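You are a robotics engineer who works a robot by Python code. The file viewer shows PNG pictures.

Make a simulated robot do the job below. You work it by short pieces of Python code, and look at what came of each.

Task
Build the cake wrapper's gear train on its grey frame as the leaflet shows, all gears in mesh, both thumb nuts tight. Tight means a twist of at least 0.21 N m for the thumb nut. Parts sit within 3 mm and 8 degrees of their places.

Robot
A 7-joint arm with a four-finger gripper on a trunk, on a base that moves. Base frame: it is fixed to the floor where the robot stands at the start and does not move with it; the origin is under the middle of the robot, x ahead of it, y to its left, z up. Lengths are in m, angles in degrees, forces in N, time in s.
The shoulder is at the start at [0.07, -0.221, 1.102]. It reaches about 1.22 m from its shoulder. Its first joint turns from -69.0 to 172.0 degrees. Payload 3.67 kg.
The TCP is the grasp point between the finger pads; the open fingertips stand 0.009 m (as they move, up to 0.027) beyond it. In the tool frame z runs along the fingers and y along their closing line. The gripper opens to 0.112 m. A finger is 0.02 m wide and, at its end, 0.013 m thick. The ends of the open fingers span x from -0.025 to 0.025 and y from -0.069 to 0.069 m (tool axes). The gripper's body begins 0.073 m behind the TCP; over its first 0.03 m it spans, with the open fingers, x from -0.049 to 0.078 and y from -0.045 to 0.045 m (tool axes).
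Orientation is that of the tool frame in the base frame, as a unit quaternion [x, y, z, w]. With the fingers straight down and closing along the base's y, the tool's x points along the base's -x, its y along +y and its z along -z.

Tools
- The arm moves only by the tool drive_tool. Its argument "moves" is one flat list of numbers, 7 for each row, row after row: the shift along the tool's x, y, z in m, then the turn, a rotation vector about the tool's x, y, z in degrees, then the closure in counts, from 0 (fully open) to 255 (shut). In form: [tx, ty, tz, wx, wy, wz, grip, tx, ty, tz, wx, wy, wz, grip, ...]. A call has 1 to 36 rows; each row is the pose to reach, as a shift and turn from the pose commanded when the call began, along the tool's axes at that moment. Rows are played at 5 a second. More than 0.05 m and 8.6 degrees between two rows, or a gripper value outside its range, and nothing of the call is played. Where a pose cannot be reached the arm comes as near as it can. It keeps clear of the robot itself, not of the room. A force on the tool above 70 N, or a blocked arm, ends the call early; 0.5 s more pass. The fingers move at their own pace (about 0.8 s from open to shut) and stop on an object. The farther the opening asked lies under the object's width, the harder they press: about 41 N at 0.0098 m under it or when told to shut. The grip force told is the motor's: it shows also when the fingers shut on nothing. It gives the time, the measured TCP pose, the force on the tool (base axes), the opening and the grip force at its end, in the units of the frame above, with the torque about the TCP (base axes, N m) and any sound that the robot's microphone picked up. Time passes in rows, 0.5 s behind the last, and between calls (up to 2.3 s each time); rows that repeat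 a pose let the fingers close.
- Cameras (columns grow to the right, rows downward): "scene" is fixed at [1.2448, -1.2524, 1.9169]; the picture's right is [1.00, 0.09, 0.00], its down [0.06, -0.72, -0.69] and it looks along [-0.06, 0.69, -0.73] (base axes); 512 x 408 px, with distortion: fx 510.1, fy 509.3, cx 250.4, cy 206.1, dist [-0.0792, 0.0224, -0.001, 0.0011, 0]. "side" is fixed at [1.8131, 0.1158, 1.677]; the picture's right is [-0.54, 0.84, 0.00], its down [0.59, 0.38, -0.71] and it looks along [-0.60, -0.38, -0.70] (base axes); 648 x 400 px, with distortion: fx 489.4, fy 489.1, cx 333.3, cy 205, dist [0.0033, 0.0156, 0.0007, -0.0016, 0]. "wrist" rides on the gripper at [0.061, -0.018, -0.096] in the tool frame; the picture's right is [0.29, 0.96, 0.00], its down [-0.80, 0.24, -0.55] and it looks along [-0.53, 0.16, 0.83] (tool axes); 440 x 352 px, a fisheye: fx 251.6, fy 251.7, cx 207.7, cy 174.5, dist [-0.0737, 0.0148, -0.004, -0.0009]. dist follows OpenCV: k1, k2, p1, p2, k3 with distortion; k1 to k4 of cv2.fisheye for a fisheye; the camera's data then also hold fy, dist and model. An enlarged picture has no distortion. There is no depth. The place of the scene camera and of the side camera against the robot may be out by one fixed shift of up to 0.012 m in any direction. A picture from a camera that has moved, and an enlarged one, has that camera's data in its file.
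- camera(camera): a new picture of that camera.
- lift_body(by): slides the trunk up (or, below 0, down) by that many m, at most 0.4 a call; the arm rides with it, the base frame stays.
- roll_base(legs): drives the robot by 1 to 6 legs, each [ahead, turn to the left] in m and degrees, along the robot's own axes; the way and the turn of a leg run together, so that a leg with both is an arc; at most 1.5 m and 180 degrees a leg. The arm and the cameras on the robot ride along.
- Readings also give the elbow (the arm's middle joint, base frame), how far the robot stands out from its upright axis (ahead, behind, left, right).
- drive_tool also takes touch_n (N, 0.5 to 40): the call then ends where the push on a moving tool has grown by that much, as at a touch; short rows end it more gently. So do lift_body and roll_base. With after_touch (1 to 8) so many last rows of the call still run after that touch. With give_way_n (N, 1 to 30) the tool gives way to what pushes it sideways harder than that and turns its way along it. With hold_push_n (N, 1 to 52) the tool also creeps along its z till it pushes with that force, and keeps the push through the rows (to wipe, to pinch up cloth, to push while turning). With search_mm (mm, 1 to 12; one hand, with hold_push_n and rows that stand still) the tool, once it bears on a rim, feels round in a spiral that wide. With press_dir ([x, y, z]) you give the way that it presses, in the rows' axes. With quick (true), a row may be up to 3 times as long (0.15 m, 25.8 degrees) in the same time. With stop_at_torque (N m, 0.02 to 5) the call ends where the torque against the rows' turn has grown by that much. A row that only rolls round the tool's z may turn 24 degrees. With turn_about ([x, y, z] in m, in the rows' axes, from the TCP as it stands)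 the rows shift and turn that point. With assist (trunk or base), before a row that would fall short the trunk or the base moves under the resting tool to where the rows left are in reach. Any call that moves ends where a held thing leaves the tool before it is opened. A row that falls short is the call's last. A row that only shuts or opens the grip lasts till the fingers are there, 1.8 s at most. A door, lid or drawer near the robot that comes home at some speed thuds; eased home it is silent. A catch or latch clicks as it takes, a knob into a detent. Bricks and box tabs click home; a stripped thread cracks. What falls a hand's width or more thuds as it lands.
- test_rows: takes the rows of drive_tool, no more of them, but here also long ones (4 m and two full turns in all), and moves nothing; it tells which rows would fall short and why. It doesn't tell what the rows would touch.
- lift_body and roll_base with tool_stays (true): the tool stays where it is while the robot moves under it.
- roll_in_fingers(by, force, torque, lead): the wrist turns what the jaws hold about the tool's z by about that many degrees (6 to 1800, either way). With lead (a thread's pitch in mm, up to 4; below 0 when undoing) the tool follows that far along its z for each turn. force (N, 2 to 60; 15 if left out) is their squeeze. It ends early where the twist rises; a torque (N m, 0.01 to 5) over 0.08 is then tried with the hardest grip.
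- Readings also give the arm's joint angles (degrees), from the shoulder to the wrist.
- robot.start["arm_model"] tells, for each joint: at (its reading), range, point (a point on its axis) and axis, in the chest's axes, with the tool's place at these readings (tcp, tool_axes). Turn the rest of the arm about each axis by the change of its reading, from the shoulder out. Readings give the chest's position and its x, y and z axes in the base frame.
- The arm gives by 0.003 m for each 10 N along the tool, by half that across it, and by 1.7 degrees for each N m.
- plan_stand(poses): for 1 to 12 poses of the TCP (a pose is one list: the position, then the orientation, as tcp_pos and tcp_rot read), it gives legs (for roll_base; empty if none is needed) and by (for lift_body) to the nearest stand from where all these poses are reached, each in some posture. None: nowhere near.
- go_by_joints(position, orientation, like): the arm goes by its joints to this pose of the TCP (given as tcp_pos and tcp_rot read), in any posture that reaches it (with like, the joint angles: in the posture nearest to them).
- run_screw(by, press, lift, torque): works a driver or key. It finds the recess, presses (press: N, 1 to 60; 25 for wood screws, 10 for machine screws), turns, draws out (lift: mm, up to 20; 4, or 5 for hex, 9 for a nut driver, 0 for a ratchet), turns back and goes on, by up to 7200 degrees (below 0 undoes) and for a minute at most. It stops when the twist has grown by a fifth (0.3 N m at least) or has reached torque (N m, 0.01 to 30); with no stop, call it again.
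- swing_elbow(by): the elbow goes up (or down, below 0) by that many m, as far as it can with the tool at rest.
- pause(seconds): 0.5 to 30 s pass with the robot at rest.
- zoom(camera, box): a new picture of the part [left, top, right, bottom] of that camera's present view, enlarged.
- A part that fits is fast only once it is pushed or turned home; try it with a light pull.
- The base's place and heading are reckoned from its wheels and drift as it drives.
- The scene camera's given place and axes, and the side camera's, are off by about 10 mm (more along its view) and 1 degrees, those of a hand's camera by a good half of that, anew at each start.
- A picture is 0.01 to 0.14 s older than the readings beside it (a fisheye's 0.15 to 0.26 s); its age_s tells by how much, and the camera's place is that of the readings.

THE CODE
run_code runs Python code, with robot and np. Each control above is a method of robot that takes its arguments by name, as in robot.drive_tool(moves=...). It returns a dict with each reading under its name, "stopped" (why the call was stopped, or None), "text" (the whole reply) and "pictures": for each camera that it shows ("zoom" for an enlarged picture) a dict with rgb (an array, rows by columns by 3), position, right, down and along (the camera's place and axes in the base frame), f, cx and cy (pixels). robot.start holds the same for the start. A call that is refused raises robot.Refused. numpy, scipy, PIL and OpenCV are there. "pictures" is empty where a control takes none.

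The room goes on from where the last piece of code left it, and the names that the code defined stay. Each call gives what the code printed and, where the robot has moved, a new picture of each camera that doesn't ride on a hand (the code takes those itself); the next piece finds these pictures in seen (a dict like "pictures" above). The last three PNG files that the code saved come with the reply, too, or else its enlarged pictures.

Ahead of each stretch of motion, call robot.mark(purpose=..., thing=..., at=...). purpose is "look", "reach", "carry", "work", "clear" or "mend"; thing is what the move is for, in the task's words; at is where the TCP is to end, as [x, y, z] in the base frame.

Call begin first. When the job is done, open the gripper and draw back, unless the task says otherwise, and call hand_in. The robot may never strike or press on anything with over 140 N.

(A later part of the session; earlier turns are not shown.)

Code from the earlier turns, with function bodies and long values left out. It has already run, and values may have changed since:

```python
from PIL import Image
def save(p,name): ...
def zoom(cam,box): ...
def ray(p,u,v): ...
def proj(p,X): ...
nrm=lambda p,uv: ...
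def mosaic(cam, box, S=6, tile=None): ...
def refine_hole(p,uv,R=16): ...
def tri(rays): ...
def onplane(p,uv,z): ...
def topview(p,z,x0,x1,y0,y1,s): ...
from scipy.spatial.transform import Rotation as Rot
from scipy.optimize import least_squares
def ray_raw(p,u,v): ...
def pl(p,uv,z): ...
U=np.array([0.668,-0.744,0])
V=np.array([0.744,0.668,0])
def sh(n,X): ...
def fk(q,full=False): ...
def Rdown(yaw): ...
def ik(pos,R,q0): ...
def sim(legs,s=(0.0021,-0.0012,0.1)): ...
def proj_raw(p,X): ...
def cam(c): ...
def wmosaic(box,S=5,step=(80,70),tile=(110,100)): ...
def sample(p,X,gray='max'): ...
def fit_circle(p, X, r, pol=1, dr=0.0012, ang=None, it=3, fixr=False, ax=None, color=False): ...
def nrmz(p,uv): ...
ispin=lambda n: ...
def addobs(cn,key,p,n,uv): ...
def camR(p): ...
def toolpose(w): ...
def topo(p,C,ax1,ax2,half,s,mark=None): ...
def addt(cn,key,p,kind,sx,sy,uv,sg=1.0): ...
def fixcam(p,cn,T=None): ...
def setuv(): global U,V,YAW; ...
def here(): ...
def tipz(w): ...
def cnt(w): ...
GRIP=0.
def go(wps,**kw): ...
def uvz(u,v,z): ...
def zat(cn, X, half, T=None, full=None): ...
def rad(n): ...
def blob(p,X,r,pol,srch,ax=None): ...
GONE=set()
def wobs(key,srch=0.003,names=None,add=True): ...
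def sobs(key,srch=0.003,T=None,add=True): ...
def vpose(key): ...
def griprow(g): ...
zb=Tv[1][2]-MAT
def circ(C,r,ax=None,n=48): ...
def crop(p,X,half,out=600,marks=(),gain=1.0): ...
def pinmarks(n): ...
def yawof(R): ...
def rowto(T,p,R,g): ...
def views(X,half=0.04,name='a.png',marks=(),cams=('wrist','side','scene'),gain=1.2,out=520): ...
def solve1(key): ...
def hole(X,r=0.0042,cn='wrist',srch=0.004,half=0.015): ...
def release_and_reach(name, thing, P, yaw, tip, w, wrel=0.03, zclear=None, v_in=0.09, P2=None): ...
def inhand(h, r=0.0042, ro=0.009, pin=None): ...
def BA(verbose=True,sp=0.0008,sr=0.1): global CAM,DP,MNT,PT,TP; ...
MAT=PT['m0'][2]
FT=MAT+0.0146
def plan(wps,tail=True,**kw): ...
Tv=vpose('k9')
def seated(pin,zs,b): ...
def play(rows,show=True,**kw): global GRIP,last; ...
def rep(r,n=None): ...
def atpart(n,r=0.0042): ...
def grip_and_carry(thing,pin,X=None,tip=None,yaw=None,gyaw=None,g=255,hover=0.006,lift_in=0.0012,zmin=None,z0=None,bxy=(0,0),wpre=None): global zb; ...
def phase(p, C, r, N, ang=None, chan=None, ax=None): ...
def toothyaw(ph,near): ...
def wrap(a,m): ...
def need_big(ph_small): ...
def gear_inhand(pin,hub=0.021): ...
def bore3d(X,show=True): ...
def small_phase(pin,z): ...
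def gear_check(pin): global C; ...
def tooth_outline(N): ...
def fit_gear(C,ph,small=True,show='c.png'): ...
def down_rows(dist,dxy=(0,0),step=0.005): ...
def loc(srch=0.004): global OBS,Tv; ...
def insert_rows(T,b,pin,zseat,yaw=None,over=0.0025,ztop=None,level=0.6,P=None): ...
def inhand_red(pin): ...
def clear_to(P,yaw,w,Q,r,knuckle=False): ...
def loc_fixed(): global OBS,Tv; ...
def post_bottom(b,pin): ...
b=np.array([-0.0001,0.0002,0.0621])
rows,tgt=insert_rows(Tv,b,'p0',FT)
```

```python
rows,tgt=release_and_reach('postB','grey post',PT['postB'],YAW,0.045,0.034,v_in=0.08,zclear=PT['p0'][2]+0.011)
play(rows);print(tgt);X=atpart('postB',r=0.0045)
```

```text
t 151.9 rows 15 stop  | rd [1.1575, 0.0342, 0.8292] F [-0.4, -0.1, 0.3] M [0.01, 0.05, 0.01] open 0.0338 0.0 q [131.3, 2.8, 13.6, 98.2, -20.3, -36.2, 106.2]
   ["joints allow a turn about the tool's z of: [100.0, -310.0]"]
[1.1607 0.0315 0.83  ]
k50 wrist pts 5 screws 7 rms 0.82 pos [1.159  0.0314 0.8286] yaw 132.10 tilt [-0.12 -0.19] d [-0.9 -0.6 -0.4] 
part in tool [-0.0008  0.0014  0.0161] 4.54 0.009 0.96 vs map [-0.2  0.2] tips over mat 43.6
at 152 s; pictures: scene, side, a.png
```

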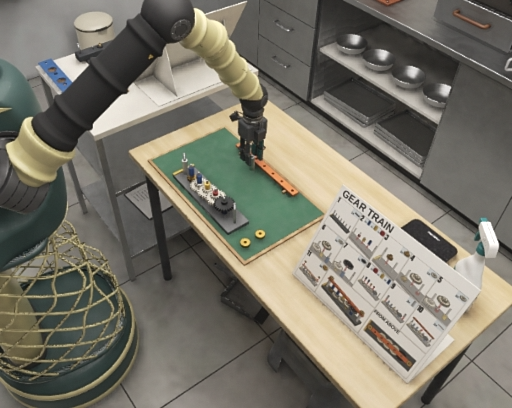

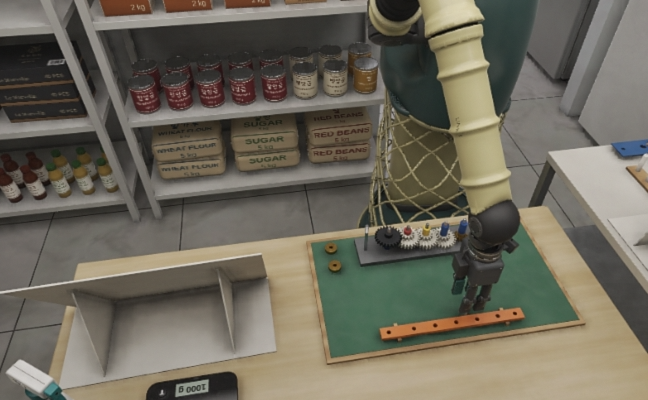

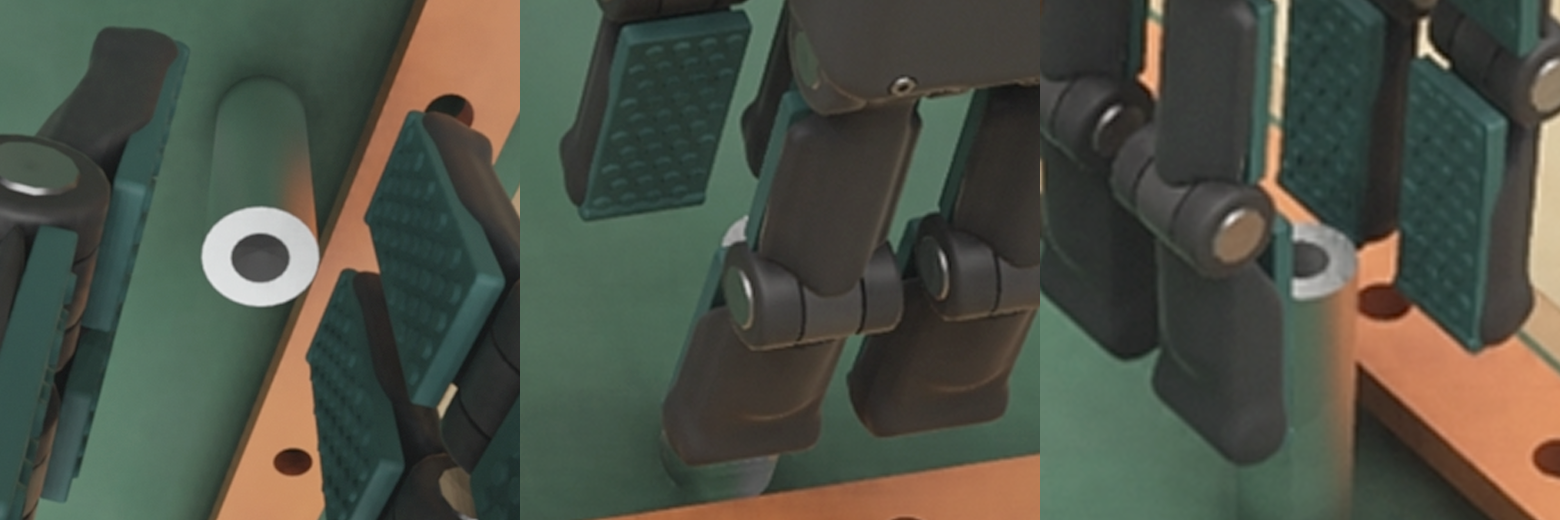

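```python
grip_and_carry('grey post','p6',X=X,tip=0.0443,g=240,lift_in=0.0005,hover=0.009)
loc();b=inhand(0.054,r=0.0045,pin='p6');b2=post_bottom(b,'p6')
```

```text
t 155.4 rows 16 stop  | rd [1.1303, -0.2277, 0.936] F [0.8, -0.4, -0.7] M [-0.02, 0.02, 0.0] open 0.0136 24.0 q [155.4, 17.9, -1.6, 123.0, -28.0, -34.3, 97.1]
   ["joints allow a turn about the tool's z of: [130.0, -300.0]"]
target [ 1.1304 -0.2284  0.9365] zb 0.07060000000000005
k51 wrist pts 7 screws 7 rms 0.81 pos [ 1.1301 -0.2275  0.9359] yaw 132.01 tilt [-0.08  0.2 ] d [-0.6  1.   0.2] 
hole [-0.0002  0.0002  0.0166] 4.49 0.029 0.73 -> top [-0.0002  0.0002  0.0167] expected z 0.016600000000000052
pin in tool [-0.0011 -0.0005  0.079 ] b [-0.0002  0.0002  0.0707]
side 0.05 scene 0.07 bottom in tool [ 0.0003 -0.0008  0.071 ] [np.float64(6.518802495149649e-05), np.float64(6.518802495125517e-05)] vs pin [-1.1  0.8  8.1]
at 155 s; pictures: scene, side, a.png
```

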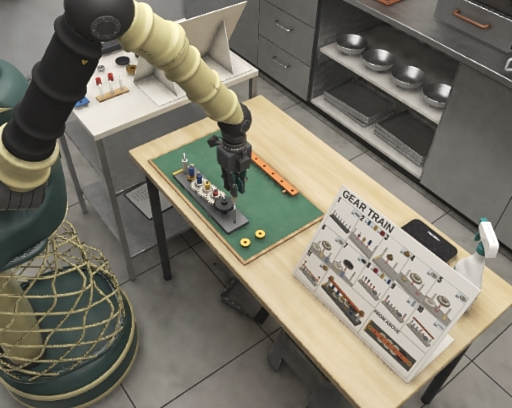

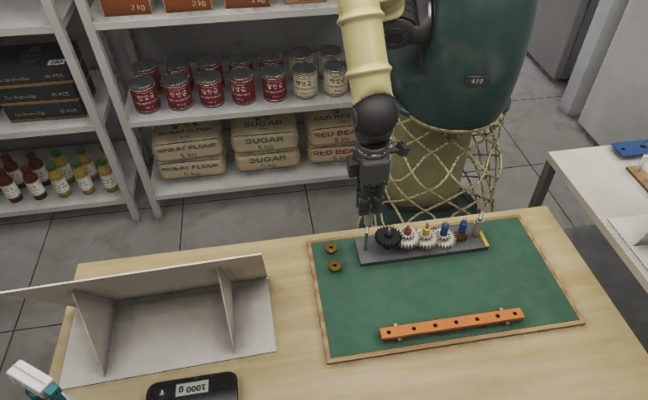

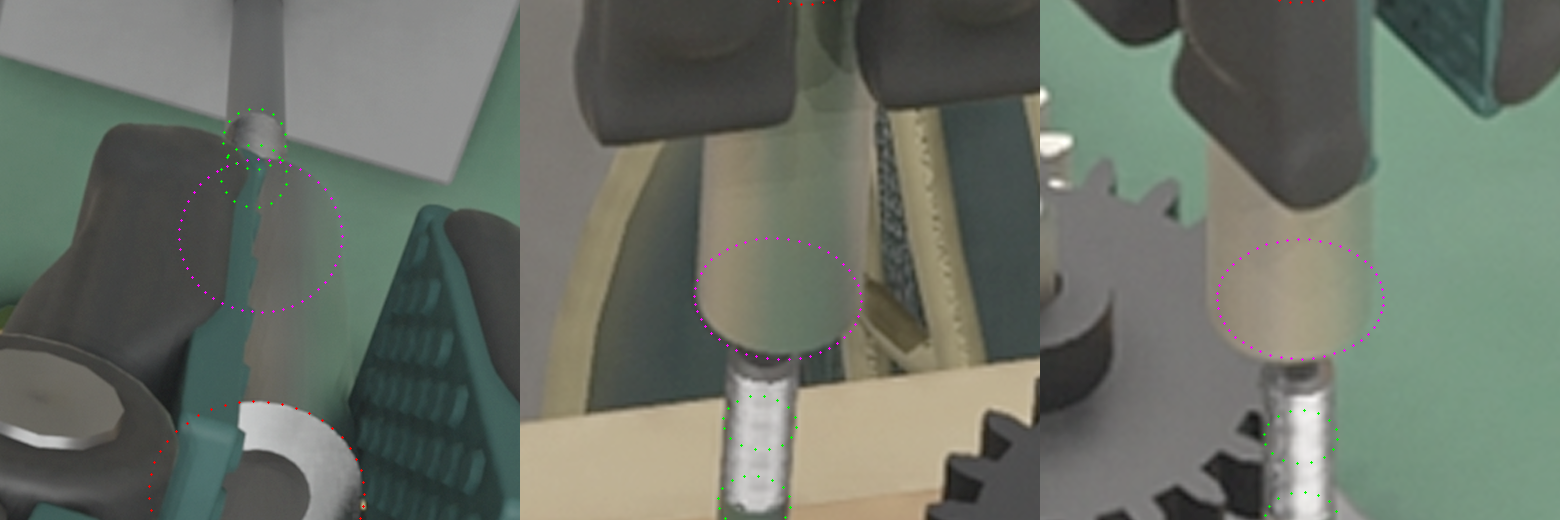

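```python
b=np.array([0.0002,-0.0006,0.0709])
rows,tgt=insert_rows(Tv,b,'p6',FT)
robot.mark(purpose='carry',thing='grey post',at=tgt.tolist())
play(rows,touch_n=8);print(tgt)
seated('p6',FT,b)
```

```text
t 160.4 rows 21 stop stopped in row 21: the force on the tool changed by as much as was asked; the commanded pose now lies on the r | rd [1.131, -0.2278, 0.8434] F [-1.8, 0.3, 1.1] M [0.03, 0.03, -0.02] open 0.0136 24.1 q [145.5, 16.5, -2.8, 123.1, -30.0, -23.9, 98.6]
   ["joints allow a turn about the tool's z of: [140.0, -300.0]"]
[ 1.131  -0.2283  0.8437]
k52 wrist pts 5 screws 7 rms 0.49 pos [ 1.1312 -0.2287  0.8433] yaw 132.09 tilt [-0.21  0.1 ] d [-0.1  0.3 -0.2] 
underside over seat -0.4 mm xy [-0.  -0.4]
at 160 s; pictures: scene, side, a.png
```

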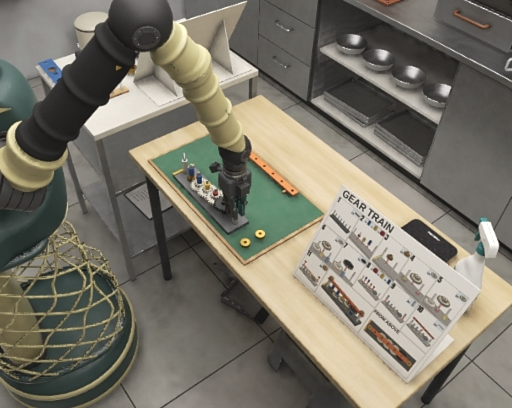

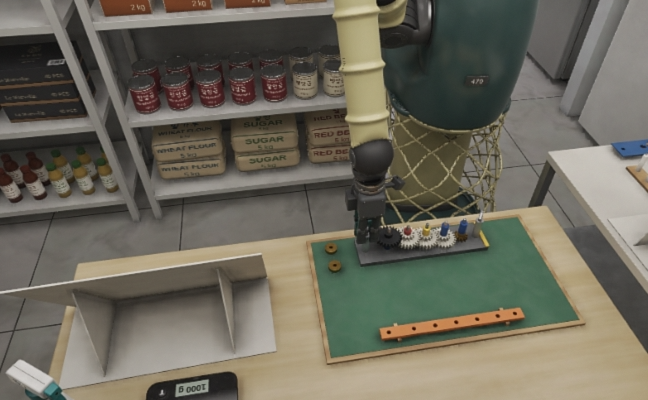

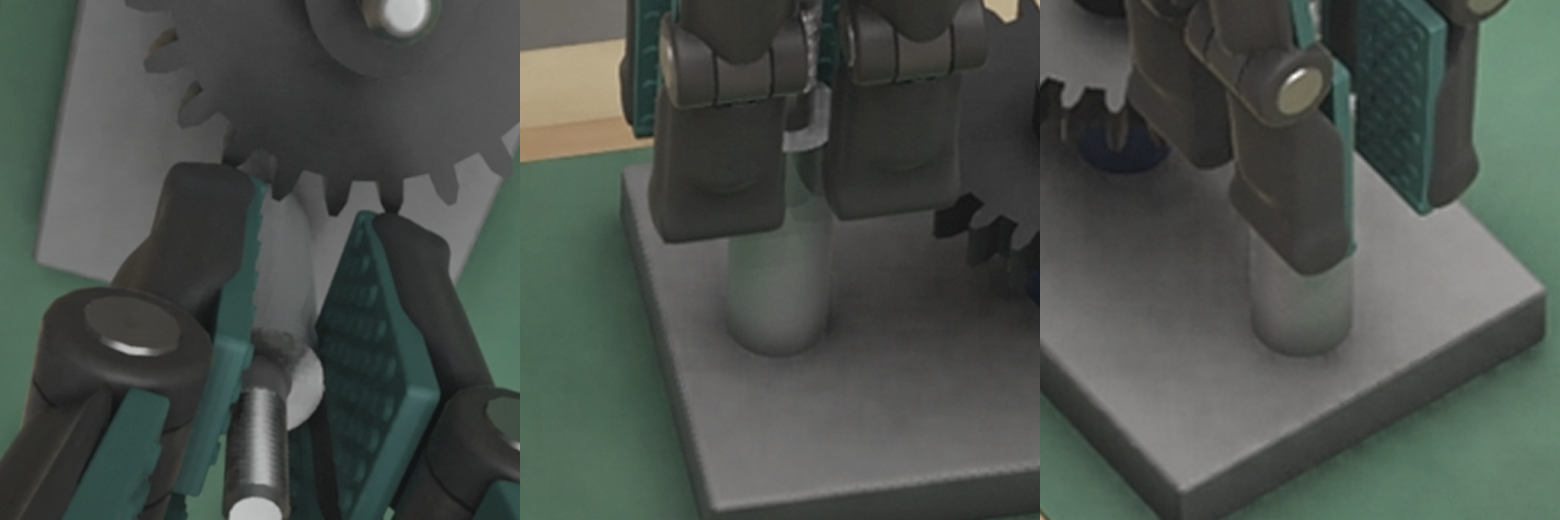

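```python
mid=(PT['h0']+PT['h6'])/2
d=PT['h6']-PT['h0'];byaw=np.degrees(np.arctan2(-d[1],-d[0]));print(byaw,YAW,np.linalg.norm(d),np.linalg.norm(PT['p6']-PT['p0']))
print([round((PT['h%d'%i]-PT['h0'])@U*1000,1) for i in range(7)],[round((PT['p%d'%i]-PT['p0'])@U*1000,1) for i in range(7)],[round((PT['p%d'%i]-PT['p0'])@V*1000,1) for i in range(7)])
rows,tgt=release_and_reach('bar','orange bar',mid,byaw,0.007,0.042,v_in=0.08,zclear=PT['p0'][2]+0.011)
play(rows);print(tgt);loc()
for n in('h2','h3','h4','h5'):
    if zat('wrist',PT[n],.01,Tv) is not None:
        X,rr,e,sc=hole(PT[n],.0047);print(n,Tv[0].T@(X-Tv[1]),round(rr*1000,2),round(float(sc),2))
print('mid in tool',Tv[0].T@(mid-Tv[1]),'tips',Tv[1][2]-.0268-MAT)
views(mid,0.06)
```

```text
131.96099743056214 131.95808377464277 0.2736791024342205 0.27363132624771
[np.float64(0.0), np.float64(38.1), np.float64(83.8), np.float64(129.4), np.float64(174.9), np.float64(220.6), np.float64(273.7)] [np.float64(0.0), np.float64(38.2), np.float64(83.8), np.float64(129.3), np.float64(174.9), np.float64(220.5), np.float64(273.6)] [np.float64(0.0), np.float64(0.0), np.float64(0.1), np.float64(0.1), np.float64(0.0), np.float64(0.0), np.float64(0.0)]
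t 164.3 rows 17 stop  | rd [1.2087, 0.0246, 0.7915] F [0.3, 0.2, 0.9] M [0.0, -0.01, -0.03] open 0.0419 0.0 q [126.3, 4.6, 12.0, 92.4, -21.4, -36.7, 104.0]
   ["joints allow a turn about the tool's z of: [110.0, -300.0]"]
[1.2074 0.025  0.792 ]
k53 wrist pts 4 screws 7 rms 0.47 pos [1.2075 0.0239 0.7927] yaw 131.59 tilt [ 0.   -0.23] d [-0.8 -1.6 -0.4] 
h2 [0.0541 0.0004 0.0163] 4.69 0.95
h3 [0.0084 0.0007 0.0164] 4.71 0.88
h4 [-0.0373  0.001   0.0166] 4.68 0.96
h5 [-0.0829  0.0014  0.0167] 4.66 0.97
mid in tool [0.0009 0.0007 0.0164] tips 0.007687847616951626
at 164 s; pictures: scene, side, a.png
```

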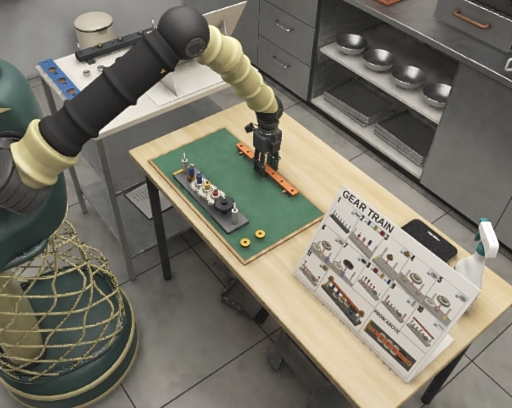

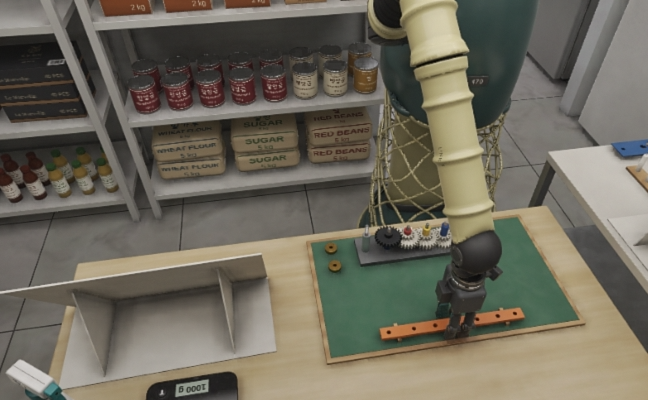

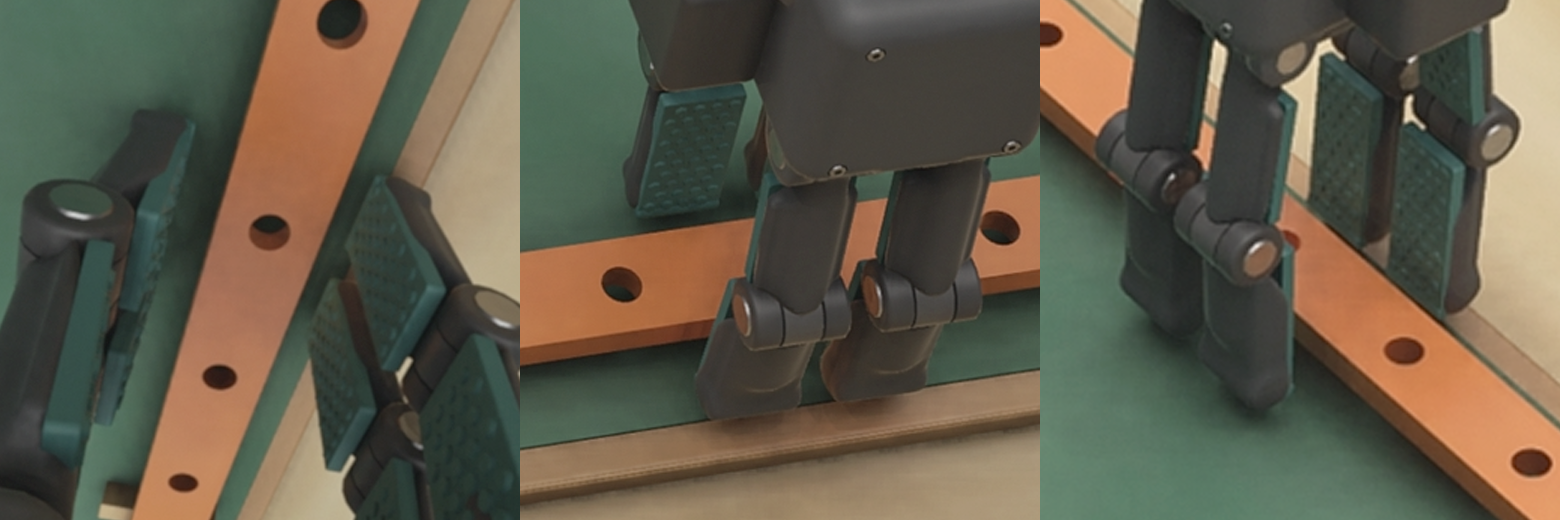

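```python
GONE.update(['h%d'%i for i in range(7)]+['xm']);PT['xm']=(PT['p0']+PT['p6'])/2
grip_and_carry('orange bar','xm',X=mid,tip=0.0065,gyaw=byaw,g=255,lift_in=0.0,hover=0.007,z0=MAT+0.010,yaw=YAW,wpre=0.036)
loc()
def bar_fit(zt):
    # hole centres from all cameras -> rigid pose of the bar
    R,t=Tv;us=np.array([(PT['p%d'%i]-PT['xm'])@U for i in range(7)]);ob=[]
    for i,u_ in enumerate(us):
        X0=t+R@[-u_,0,zt]
        for cn in('side','scene','wrist'):
            p=zat(cn,X0,0.012,Tv)
            if p is None: continue
            X1,sc=blob(p,X0,.0047,1,.004)
            X2,rr,e=fit_circle(p,X1,.0047,color=True,dr=.0009)
            if sc>0.45 and e<0.1 and abs(rr-.0047)<.0003: ob.append((i,cn,p['position'],(X2-p['position'])/np.linalg.norm(X2-p['position'])))
    def pts(x):
        d=U*np.cos(x[3])+V*np.sin(x[3])+[0,0,x[4]];return t+R@[0,0,zt]+x[:3]+us[:,None]*d
    def f(x):
        P=pts(x);return np.concatenate([np.cross(P[i]-o,d)*1000*(.5 if cn=='wrist' else 1) for i,cn,o,d in ob])
    s=least_squares(f,np.zeros(5),x_scale=.001,loss='soft_l1',f_scale=.15);P=pts(s.x)
    print('seen',[(i,cn[:2]) for i,cn,_,_ in ob],'rms %.2f'%np.sqrt(np.mean(s.fun**2)),'yaw err %.2f pitch %.2f'%tuple(np.degrees(s.x[3:])))
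    for i in(0,3,6): e=P[i]-PT['p%d'%i];print('  hole',i,'u,v,z vs pin',np.round([e@U*1000,e@V*1000,e[2]*1000],2))
    ims=[]
    for cn in('side','scene'):
        for i in(0,6):
            ims.append(crop(zat(cn,P[i]-[0,0,.008],.025),P[i]-[0,0,.008],.025,390,[(circ(P[i],.0047,n=24),(0,255,255)),(circ(PT['p%d'%i]-[0,0,.015],.004,n=16),(0,255,0))],1.2))
    Image.fromarray(np.hstack(ims)).save('a.png')
    return P,s.x
HP,bx=bar_fit(zb-0.0082)
```

```text
t 167.8 rows 15 stop  | rd [1.0404, -0.1259, 0.886] F [0.9, 0.3, -2.1] M [-0.01, 0.01, 0.0] open 0.0241 41.2 q [149.4, 5.9, 7.9, 126.9, -21.9, -24.7, 106.6]
   ["joints allow a turn about the tool's z of: [110.0, -320.0]"]
target [ 1.0389 -0.1267  0.8872] zb 0.023299999999999987
k54 wrist pts 0 screws 6 rms 0.17 pos [ 1.0403 -0.1265  0.8859] yaw 131.90 tilt [0.01 0.11] d [0.3 0.4 0.1] 
seen [(0, 'si'), (0, 'sc'), (1, 'si'), (1, 'sc'), (2, 'si'), (2, 'wr'), (3, 'wr'), (4, 'si'), (4, 'sc'), (4, 'wr'), (5, 'si'), (5, 'sc'), (5, 'wr'), (6, 'si'), (6, 'sc')] rms 0.04 yaw err -0.11 pitch 0.14
  hole 0 u,v,z vs pin [-0.01  1.66 13.95]
  hole 3 u,v,z vs pin [-0.01  1.31 33.89]
  hole 6 u,v,z vs pin [-0.01  1.08 14.6 ]
at 168 s; pictures: scene, side, a.png
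```

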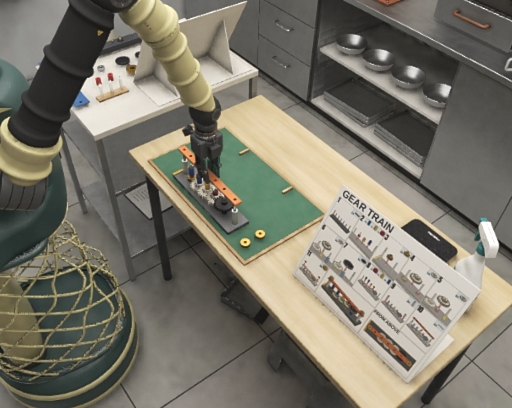

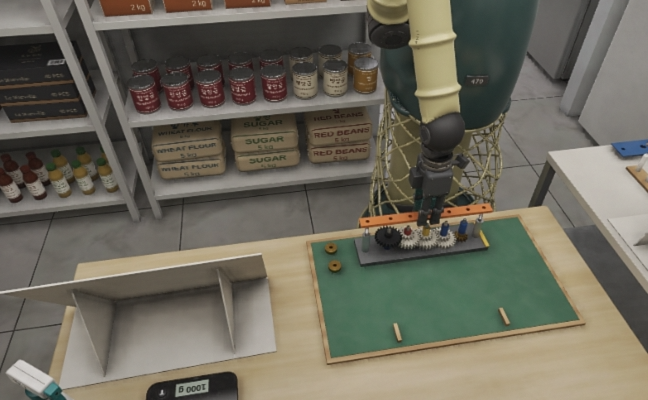

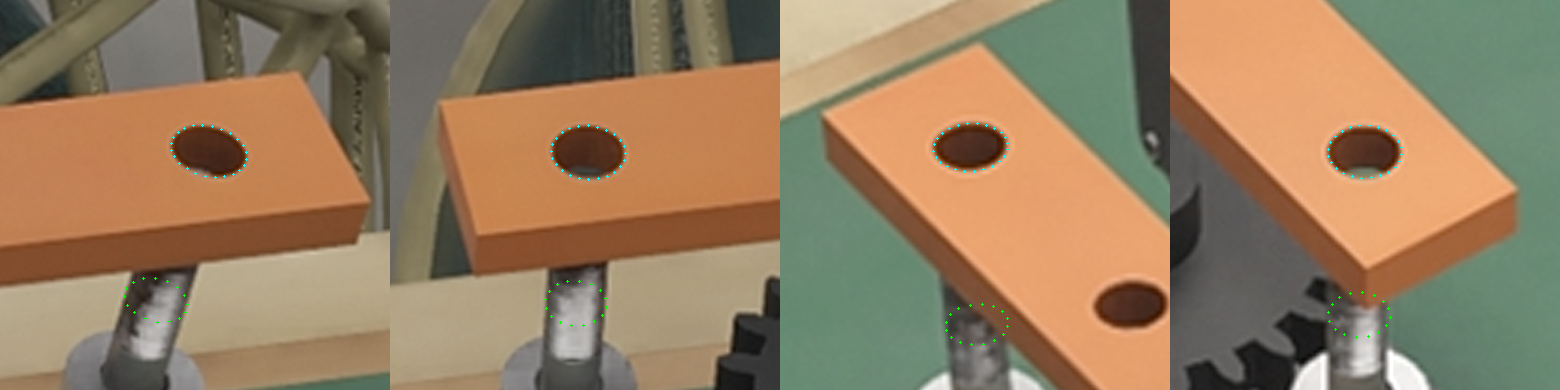

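```python
R,t=Tv;Cb=(HP[0]+HP[6])/2;bb=R.T@(Cb-t)
d=HP[6]-HP[0];d/=np.linalg.norm(d);R1=Rot.from_rotvec(np.cross(d,U)).as_matrix()@R
zs=[Cb[2]-0.001,Cb[2]-0.003];zend=FT+0.054+0.008
zs+=list(np.linspace(zs[1],zend-0.003,9)[1:])
rows=np.array([rowto(Tv,np.r_[PT['xm'][:2],z]-R1@bb,R1,255) for z in zs])
robot.mark(purpose='carry',thing='orange bar',at=(np.r_[PT['xm'][:2],zend]-R1@bb).tolist())
play(rows,touch_n=9)
loc();Cb=Tv[1]+Tv[0]@bb;print('bar top over expected',(Cb[2]-zend)*1000)
ims=[crop(zat(cn,PT[n]-[0,0,.025],.03),PT[n]-[0,0,.025],.03,390) for cn in('side','scene') for n in('p0','p6')]
Image.fromarray(np.hstack(ims)).save('a.png')
```

```text
t 170.8 rows 10 stop stopped in row 10: the force on the tool changed by as much as was asked; the commanded pose now lies on the r | rd [1.0395, -0.1271, 0.8499] F [-0.6, 0.6, 3.0] M [0.41, 0.38, 0.05] open 0.0241 41.1 q [145.5, 5.0, 7.3, 127.0, -23.9, -20.5, 108.4]
   ["joints allow a turn about the tool's z of: [120.0, -320.0]"]
k55 wrist pts 2 screws 6 rms 0.51 pos [ 1.0392 -0.1279  0.8492] yaw 132.00 tilt [0.12 0.08] d [ 0.3 -0.1 -0.5] 
bar top over expected -0.3460525936728187
at 171 s; pictures: scene, side, a.png
```

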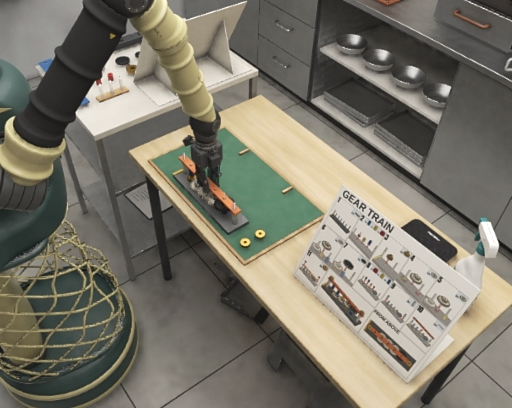

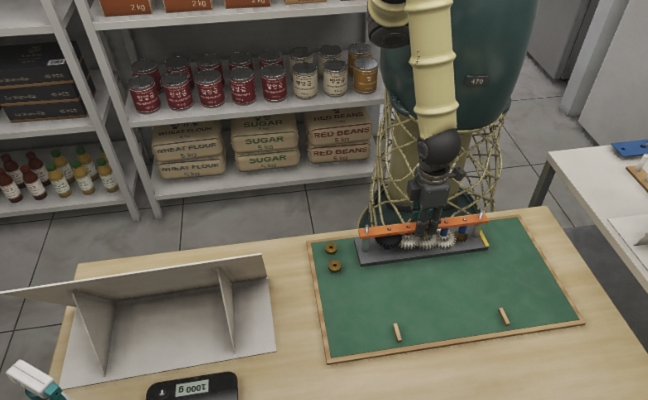

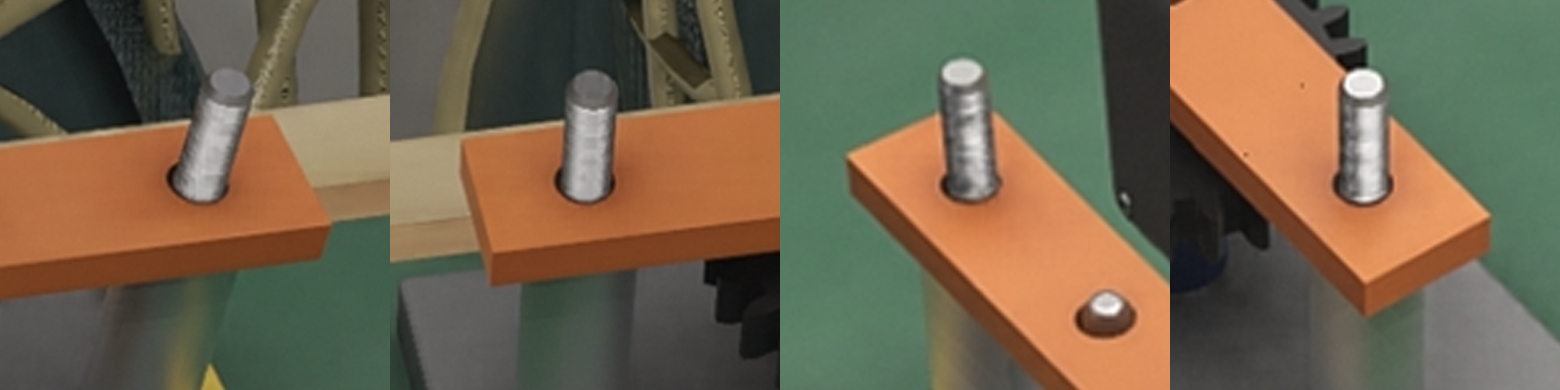

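```python
rows,tgt=release_and_reach('nutB','thumb nut',PT['nutB'],YAW,0.0065,0.040,wrel=0.040,v_in=0.07,zclear=PT['p0'][2]+0.011)
print(robot.test_rows(moves=rows.ravel().tolist())['text'])
play(rows);print(tgt);X=atpart('nutB',r=0.0044)
ims=[crop(zat(cn,PT['nutA']-[0,0,.007],.025,Tv),PT['nutA']-[0,0,.007],.025,390,gain=1.3) for cn in('side','scene')]+[crop(zat(cn,PT[n]-[0,0,.025],.03),PT[n]-[0,0,.025],.03,390) for cn,n in(('side','p0'),('scene','p0'))]
Image.fromarray(np.hstack(ims)).save('b.png')
```

```text
every row is in reach
t 174.8 rows 16 stop  | rd [1.1698, -0.2991, 0.7893] F [-0.1, -0.6, 0.2] M [-0.01, -0.01, 0.01] open 0.0403 0.0 q [141.2, 22.4, -8.9, 120.8, -34.1, -19.7, 93.9]
   ["joints allow a turn about the tool's z of: [170.0, -300.0]"]
[ 1.1686 -0.3013  0.7915]
k56 wrist pts 1 screws 8 rms 0.52 pos [ 1.1686 -0.2992  0.7902] yaw 131.99 tilt [-0.17  0.4 ] d [-1.   0.3 -0.7] 
part in tool [-0.0019 -0.0012  0.0169] 4.86 0.083 0.95 vs map [ 0.3 -0.1] tips over mat 5.2
at 175 s; pictures: scene, side, a.png, b.png
```

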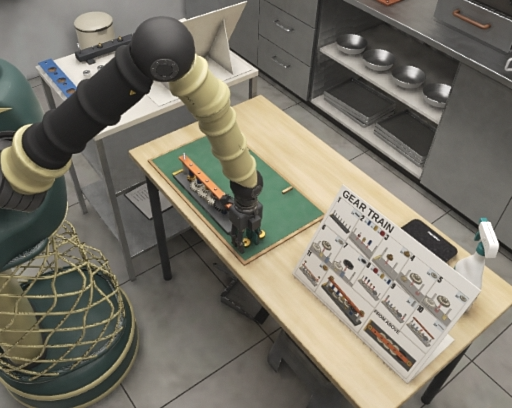

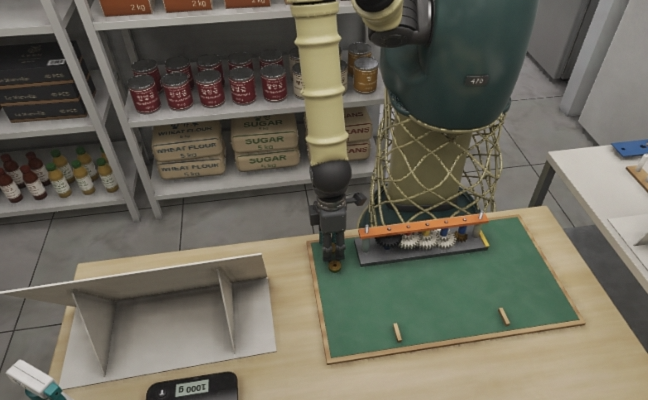

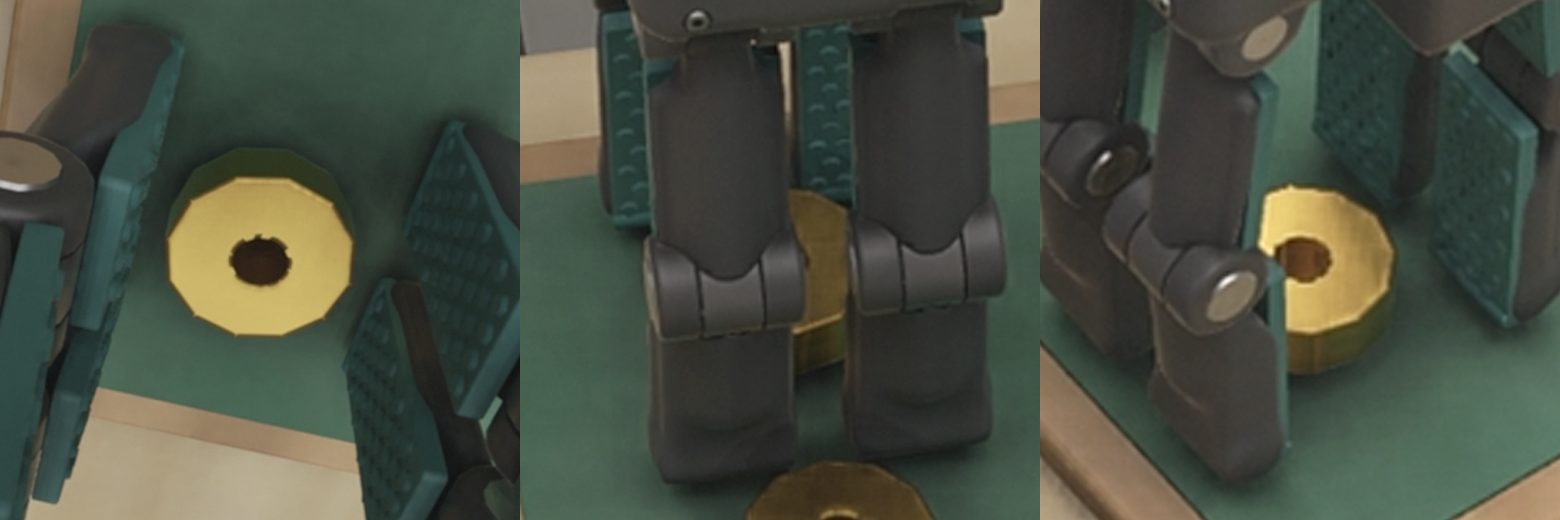

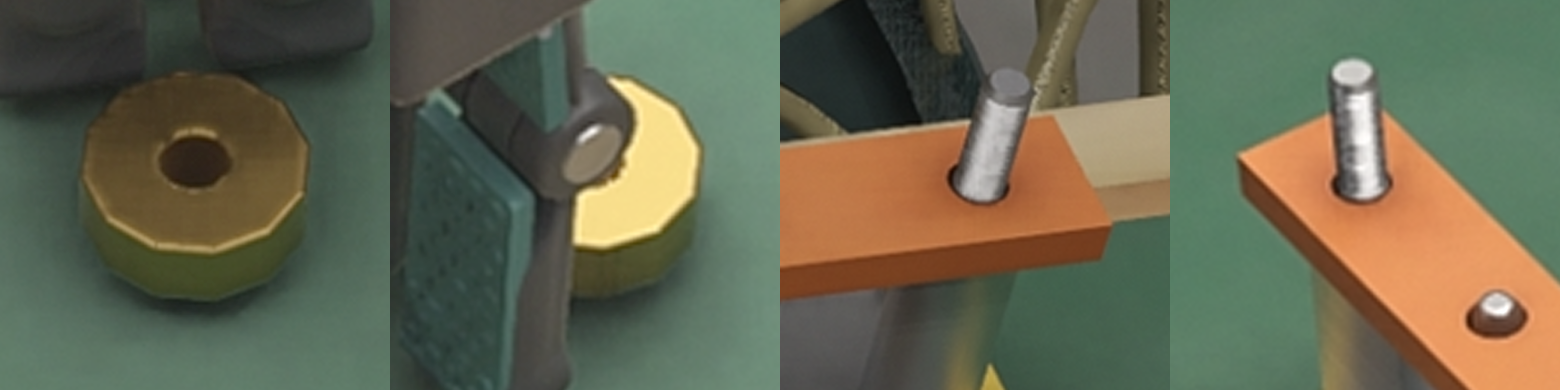

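```python
GONE.update(['p1','p2','p3','p4','p5'])
grip_and_carry('thumb nut','p6',X=X,tip=0.0062,g=215,lift_in=0.0005,hover=0.006,wpre=0.036)
loc()
def nut_inhand(pin):
    R,t=Tv;Xt=t+R@[0,0,zb-0.015];rays=[]
    for cn in('wrist','scene'):
        p=zat(cn,Xt,0.025,Tv);X1,sc=blob(p,Xt,.0046,1,.003);X2,rr,e=fit_circle(p,X1,.0046,color=True);print(cn,R.T@(X2-t),round(rr*1000,2),round(e,2),round(float(sc),2))
        if cn=='wrist': Xw=X2
    c=MNT[1];d=R.T@(Xw-t)-c;top=c+d*(-0.0001-c[0])/d[0];b=top+[0,0,.015];print('top',top,'pin in tool',R.T@(PT[pin]-t))
    mk=[(circ(t+R@top,.0145),(255,0,0)),(circ(t+R@top,.0046,n=24),(255,0,0)),(circ(t+R@(top+[0,0,.010]),.0145),(255,0,255))]+[(circ(PT[pin]-[0,0,d_],.004,n=16),(0,255,0)) for d_ in(.012,.02)]
    views(t+R@(b-[0,0,.004]),.03,marks=mk,gain=1.3);return b
b=nut_inhand('p6')
```

```text
t 177.5 rows 12 stop  | rd [1.1306, -0.229, 0.8956] F [-0.2, 0.5, -0.4] M [0.0, 0.02, 0.01] open 0.0271 36.1 q [151.2, 17.0, -2.4, 123.5, -28.8, -29.4, 97.8]
   ["joints allow a turn about the tool's z of: [140.0, -300.0]"]
target [ 1.1304 -0.2284  0.8954] zb 0.03250000000000003
k57 wrist pts 0 screws 8 rms 0.46 pos [ 1.1302 -0.2293  0.8951] yaw 131.94 tilt [-0.05 -0.12] d [-1.8  0.4 -0.4] 
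wrist [-0.0003 -0.      0.0175] 4.86 0.08 0.95
scene [-0.0004  0.0001  0.0175] 4.33 0.21 0.57
top [-0.0001 -0.0001  0.0171] pin in tool [0.0005 0.0008 0.0382]
at 177 s; pictures: scene, side, a.png
```

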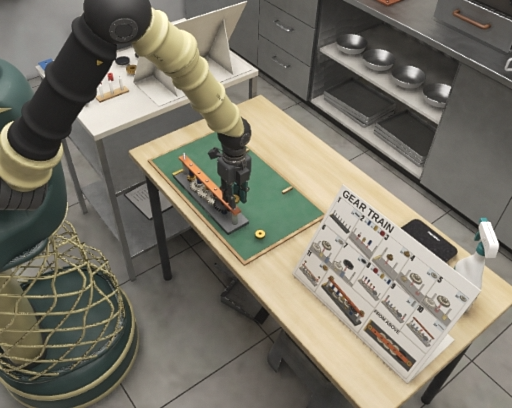

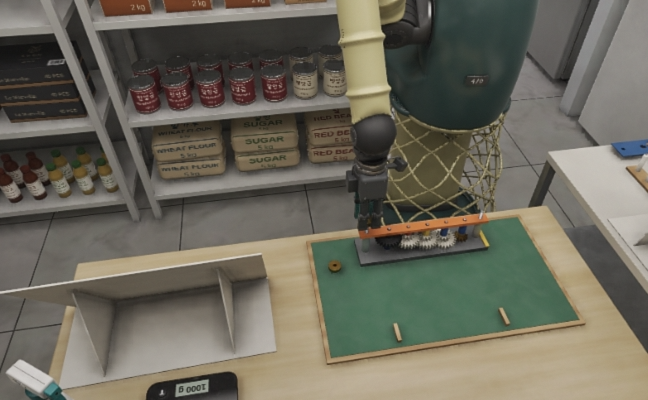

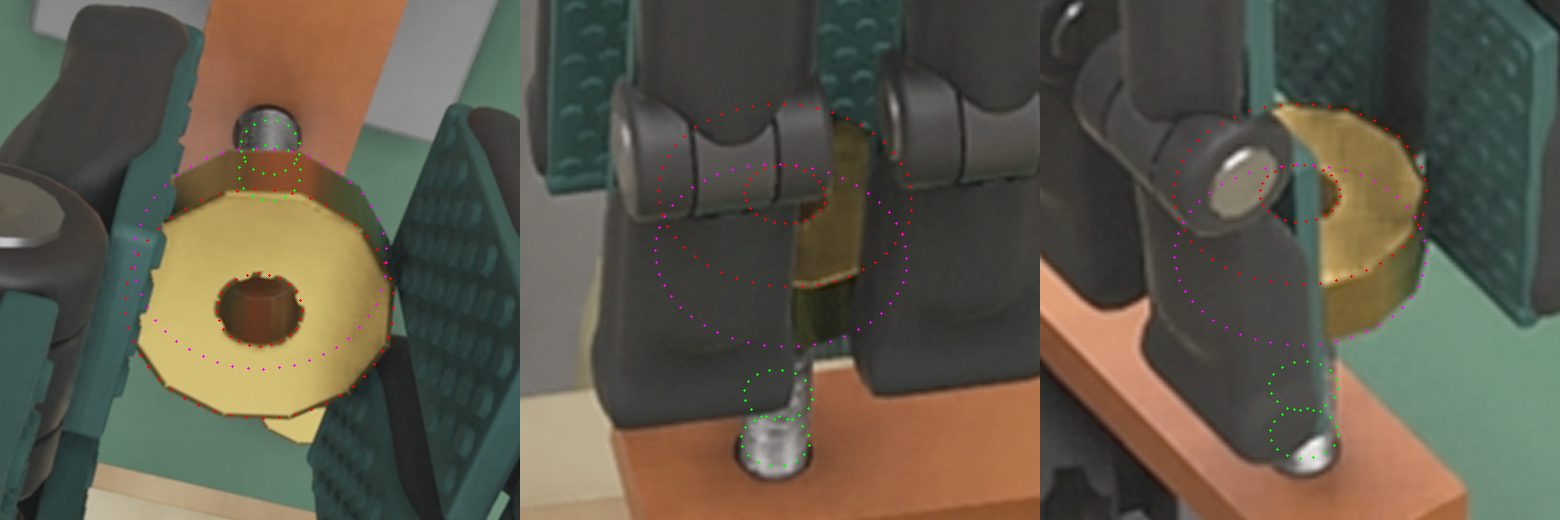

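```python
BT=FT+0.054+0.0078
def nut_rows(pin,b):
    R,t=Tv;R1=Rdown(yawof(R));P=PT[pin];z0=(t+R@b)[2]
    zs=[z0-0.001,z0-0.003];zs+=list(np.arange(zs[1]-0.0025,BT-0.001,-0.0025))
    return np.array([rowto(Tv,np.r_[P[:2],z]-R1@b,R1,GRIP) for z in zs])
rows=nut_rows('p6',b)
robot.mark(purpose='carry',thing='thumb nut',at=(PT['p6']+[0,0,b[2]-0.005]).tolist())
play(rows,touch_n=4)
loc();B=Tv[1]+Tv[0]@b;print('nut underside: below stud top %.1f, over bar %.1f'%((PT['p6'][2]-B[2])*1000,(B[2]-BT)*1000),(B-PT['p6'])[:2])
views(B,0.03)
```

```text
t 180.3 rows 12 stop stopped in row 12: the force on the tool changed by as much as was asked; the commanded pose now lies on the r | rd [1.1298, -0.2277, 0.8719] F [-1.3, 0.5, -1.0] M [-0.08, 0.09, -0.02] open 0.0271 36.6 q [148.6, 16.4, -2.7, 123.3, -28.7, -26.9, 97.7]
   ["joints allow a turn about the tool's z of: [140.0, -300.0]"]
k58 wrist pts 0 screws 7 rms 0.26 pos [ 1.1305 -0.2282  0.8719] yaw 131.93 tilt [-0.19 -0.19] d [-0.3  0.2  0.9] 
nut underside: below stud top 17.1, over bar 5.2 [0.0001 0.    ]
at 180 s; pictures: scene, side, a.png
```

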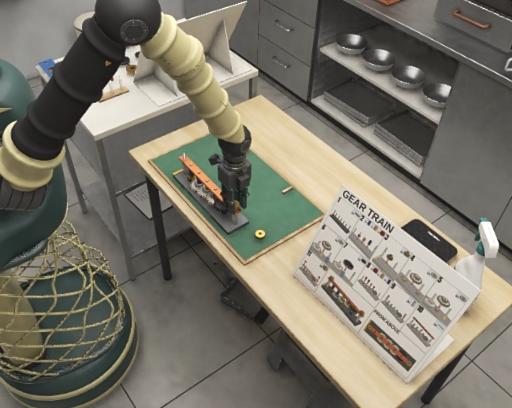

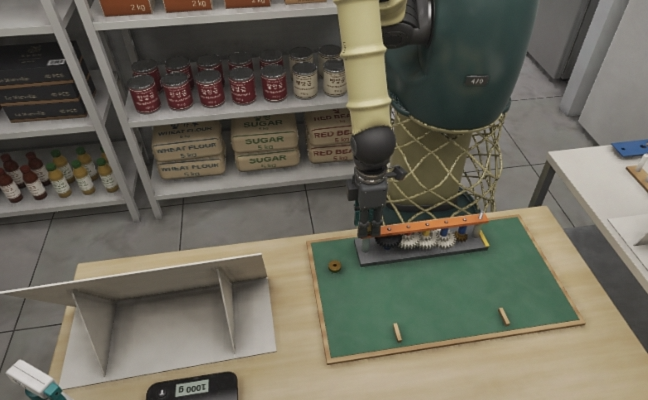

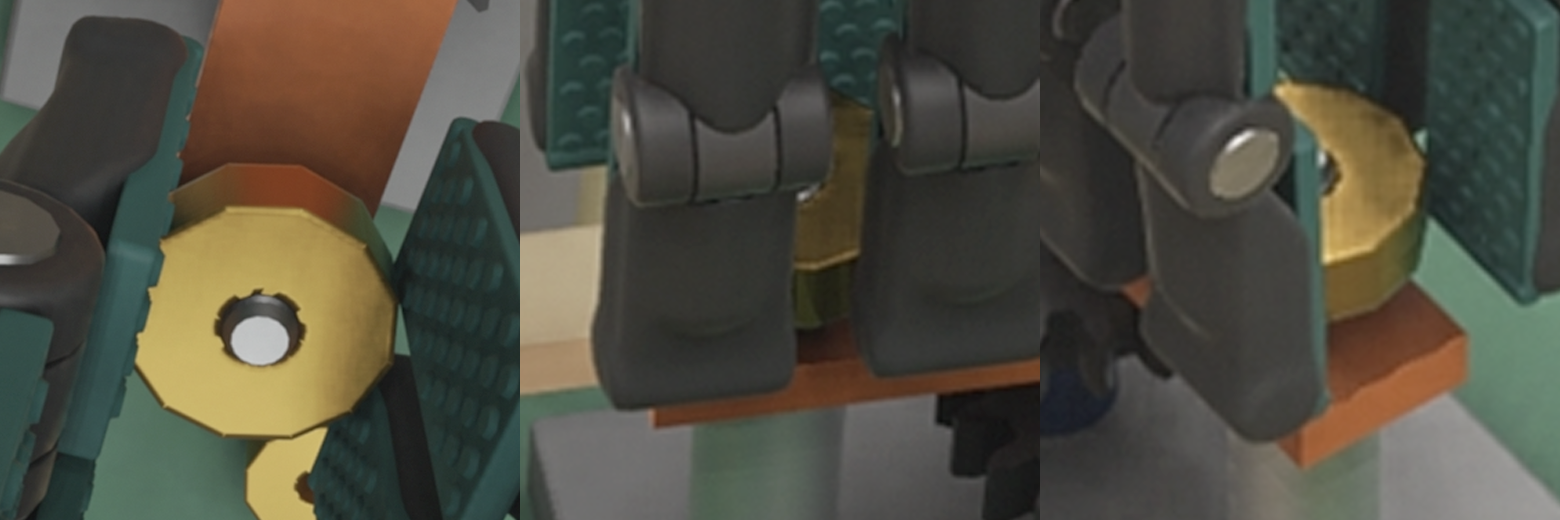

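```python
robot.mark(purpose='work',thing='thumb nut',at=(Tv[1]-[0,0,0.005]).tolist())
r=robot.roll_in_fingers(by=720,force=15,torque=0.3,lead=1.25);last=r;rep(r)
loc()
def nut_height(pin,z0):
    best=[];pics=[zat(cn,np.r_[PT[pin][:2],z0],0.025,Tv) for cn in('wrist','side','scene')]
    a=np.radians(np.arange(0,360,4));D=np.stack([np.cos(a),np.sin(a),0*a],-1)
    for z in np.arange(z0-0.006,z0+0.006,0.0001):
        C=np.r_[PT[pin][:2],z];best.append([z]+[np.clip((sample(p,C+D*.0052,'rgb')-sample(p,C+D*.0043,'rgb'))@np.array([1,0,-.5]),0,None).mean() for p in pics])
    best=np.array(best);zs=best[best[:,1:].argmax(0),0];print('nut underside over bar by wrist/side/scene',np.round((zs-0.015-BT)*1000,1),np.round(best[:,1:].max(0)))
    C=np.r_[PT[pin][:2],zs[0]]
    Image.fromarray(np.hstack([crop(p,C-[0,0,.006],.028,520,[(circ(C,.0145),(255,0,0))],1.2) for p in pics])).save('a.png');return zs
zs=nut_height('p6',BT+0.0175);print('tips over bar',(Tv[1][2]-.0268-BT)*1000)
```

```text
t 229.8 rows None stop  | rd [1.129, -0.2275, 0.8695] F [0.4, -0.3, 0.7] M [-0.05, -0.02, -0.01] open 0.041 0.1 q [147.7, 9.3, -6.9, 123.3, -9.4, -24.2, 81.8]
   ['mean force: [0.45, -0.39, -0.42]', 'fingers rolled: 720.0', 'strokes: 6']
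k59 wrist pts 0 screws 7 rms 0.26 pos [ 1.1295 -0.2269  0.8699] yaw 130.59 tilt [-0.49  0.03] d [ 0.7  0.  -0.7] 
nut underside over bar by wrist/side/scene [ 1.5 -2.8  2.2] [58.  1. 46.]
tips over bar 8.470069727614217
at 230 s; pictures: scene, side, a.png
```

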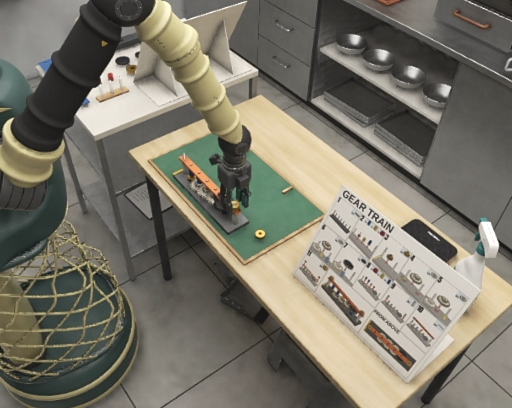

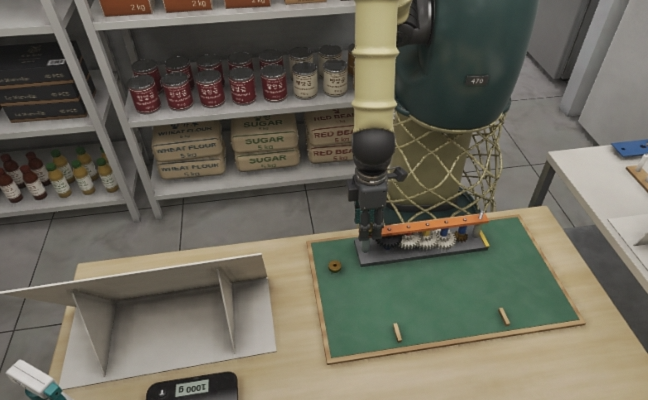

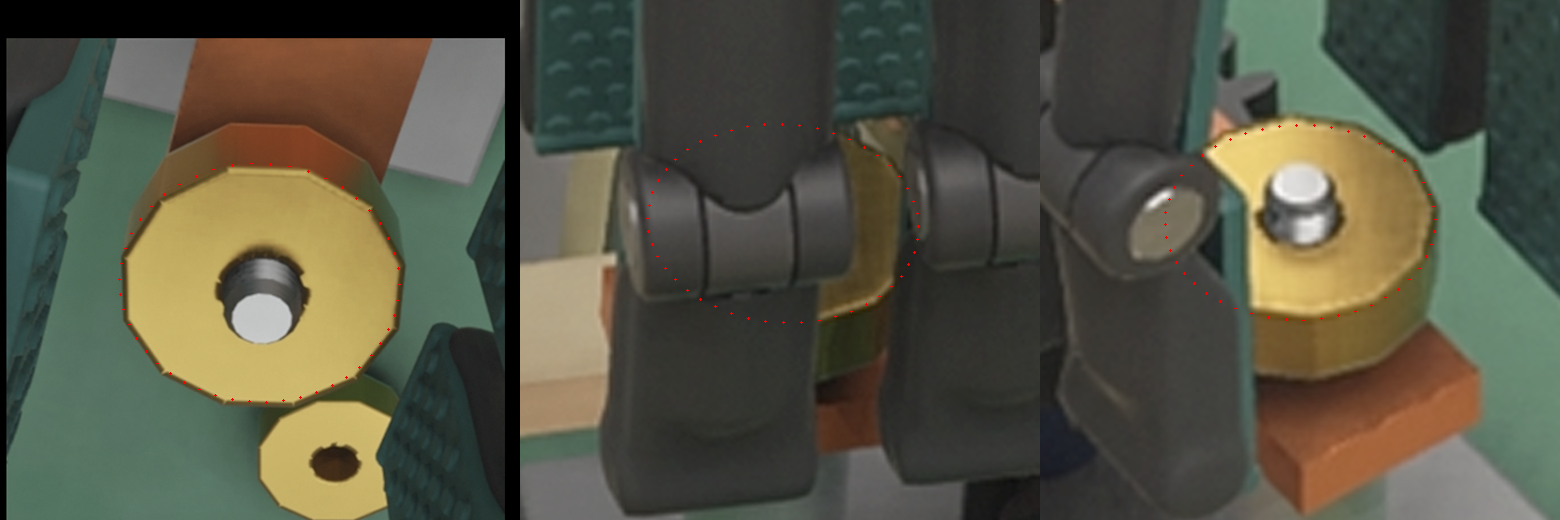

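```python
r=robot.roll_in_fingers(by=1080,force=15,torque=0.3,lead=1.25);last=r;rep(r);print(r['stopped'])
loc();zs=nut_height('p6',BT+0.016);print('tips over bar',(Tv[1][2]-.0268-BT)*1000)
```

```text
t 286.1 rows None stop the twist at the wrist rose to the torque asked for | rd [1.131, -0.2279, 0.8661] F [0.5, 0.6, 0.0] M [0.0, 0.03, -0.03] open 0.041 0.1 q [147.5, 12.4, -5.4, 122.8, -16.2, -25.4, 57.6]
   ['mean force: [0.1, 0.22, 0.02]', 'fingers rolled: 742.0', 'strokes: 7', 'stopped: the twist at the wrist rose to the torque asked for']
the twist at the wrist rose to the torque asked for
k60 wrist pts 0 screws 8 rms 0.23 pos [ 1.1313 -0.2284  0.8671] yaw 160.59 tilt [-1.25  0.04] d [-0.5  0.3  0.2] 
nut underside over bar by wrist/side/scene [0.3 0.4 5.7] [38.  7.  5.]
tips over bar 5.669740566927928
at 286 s; pictures: scene, side, a.png
```

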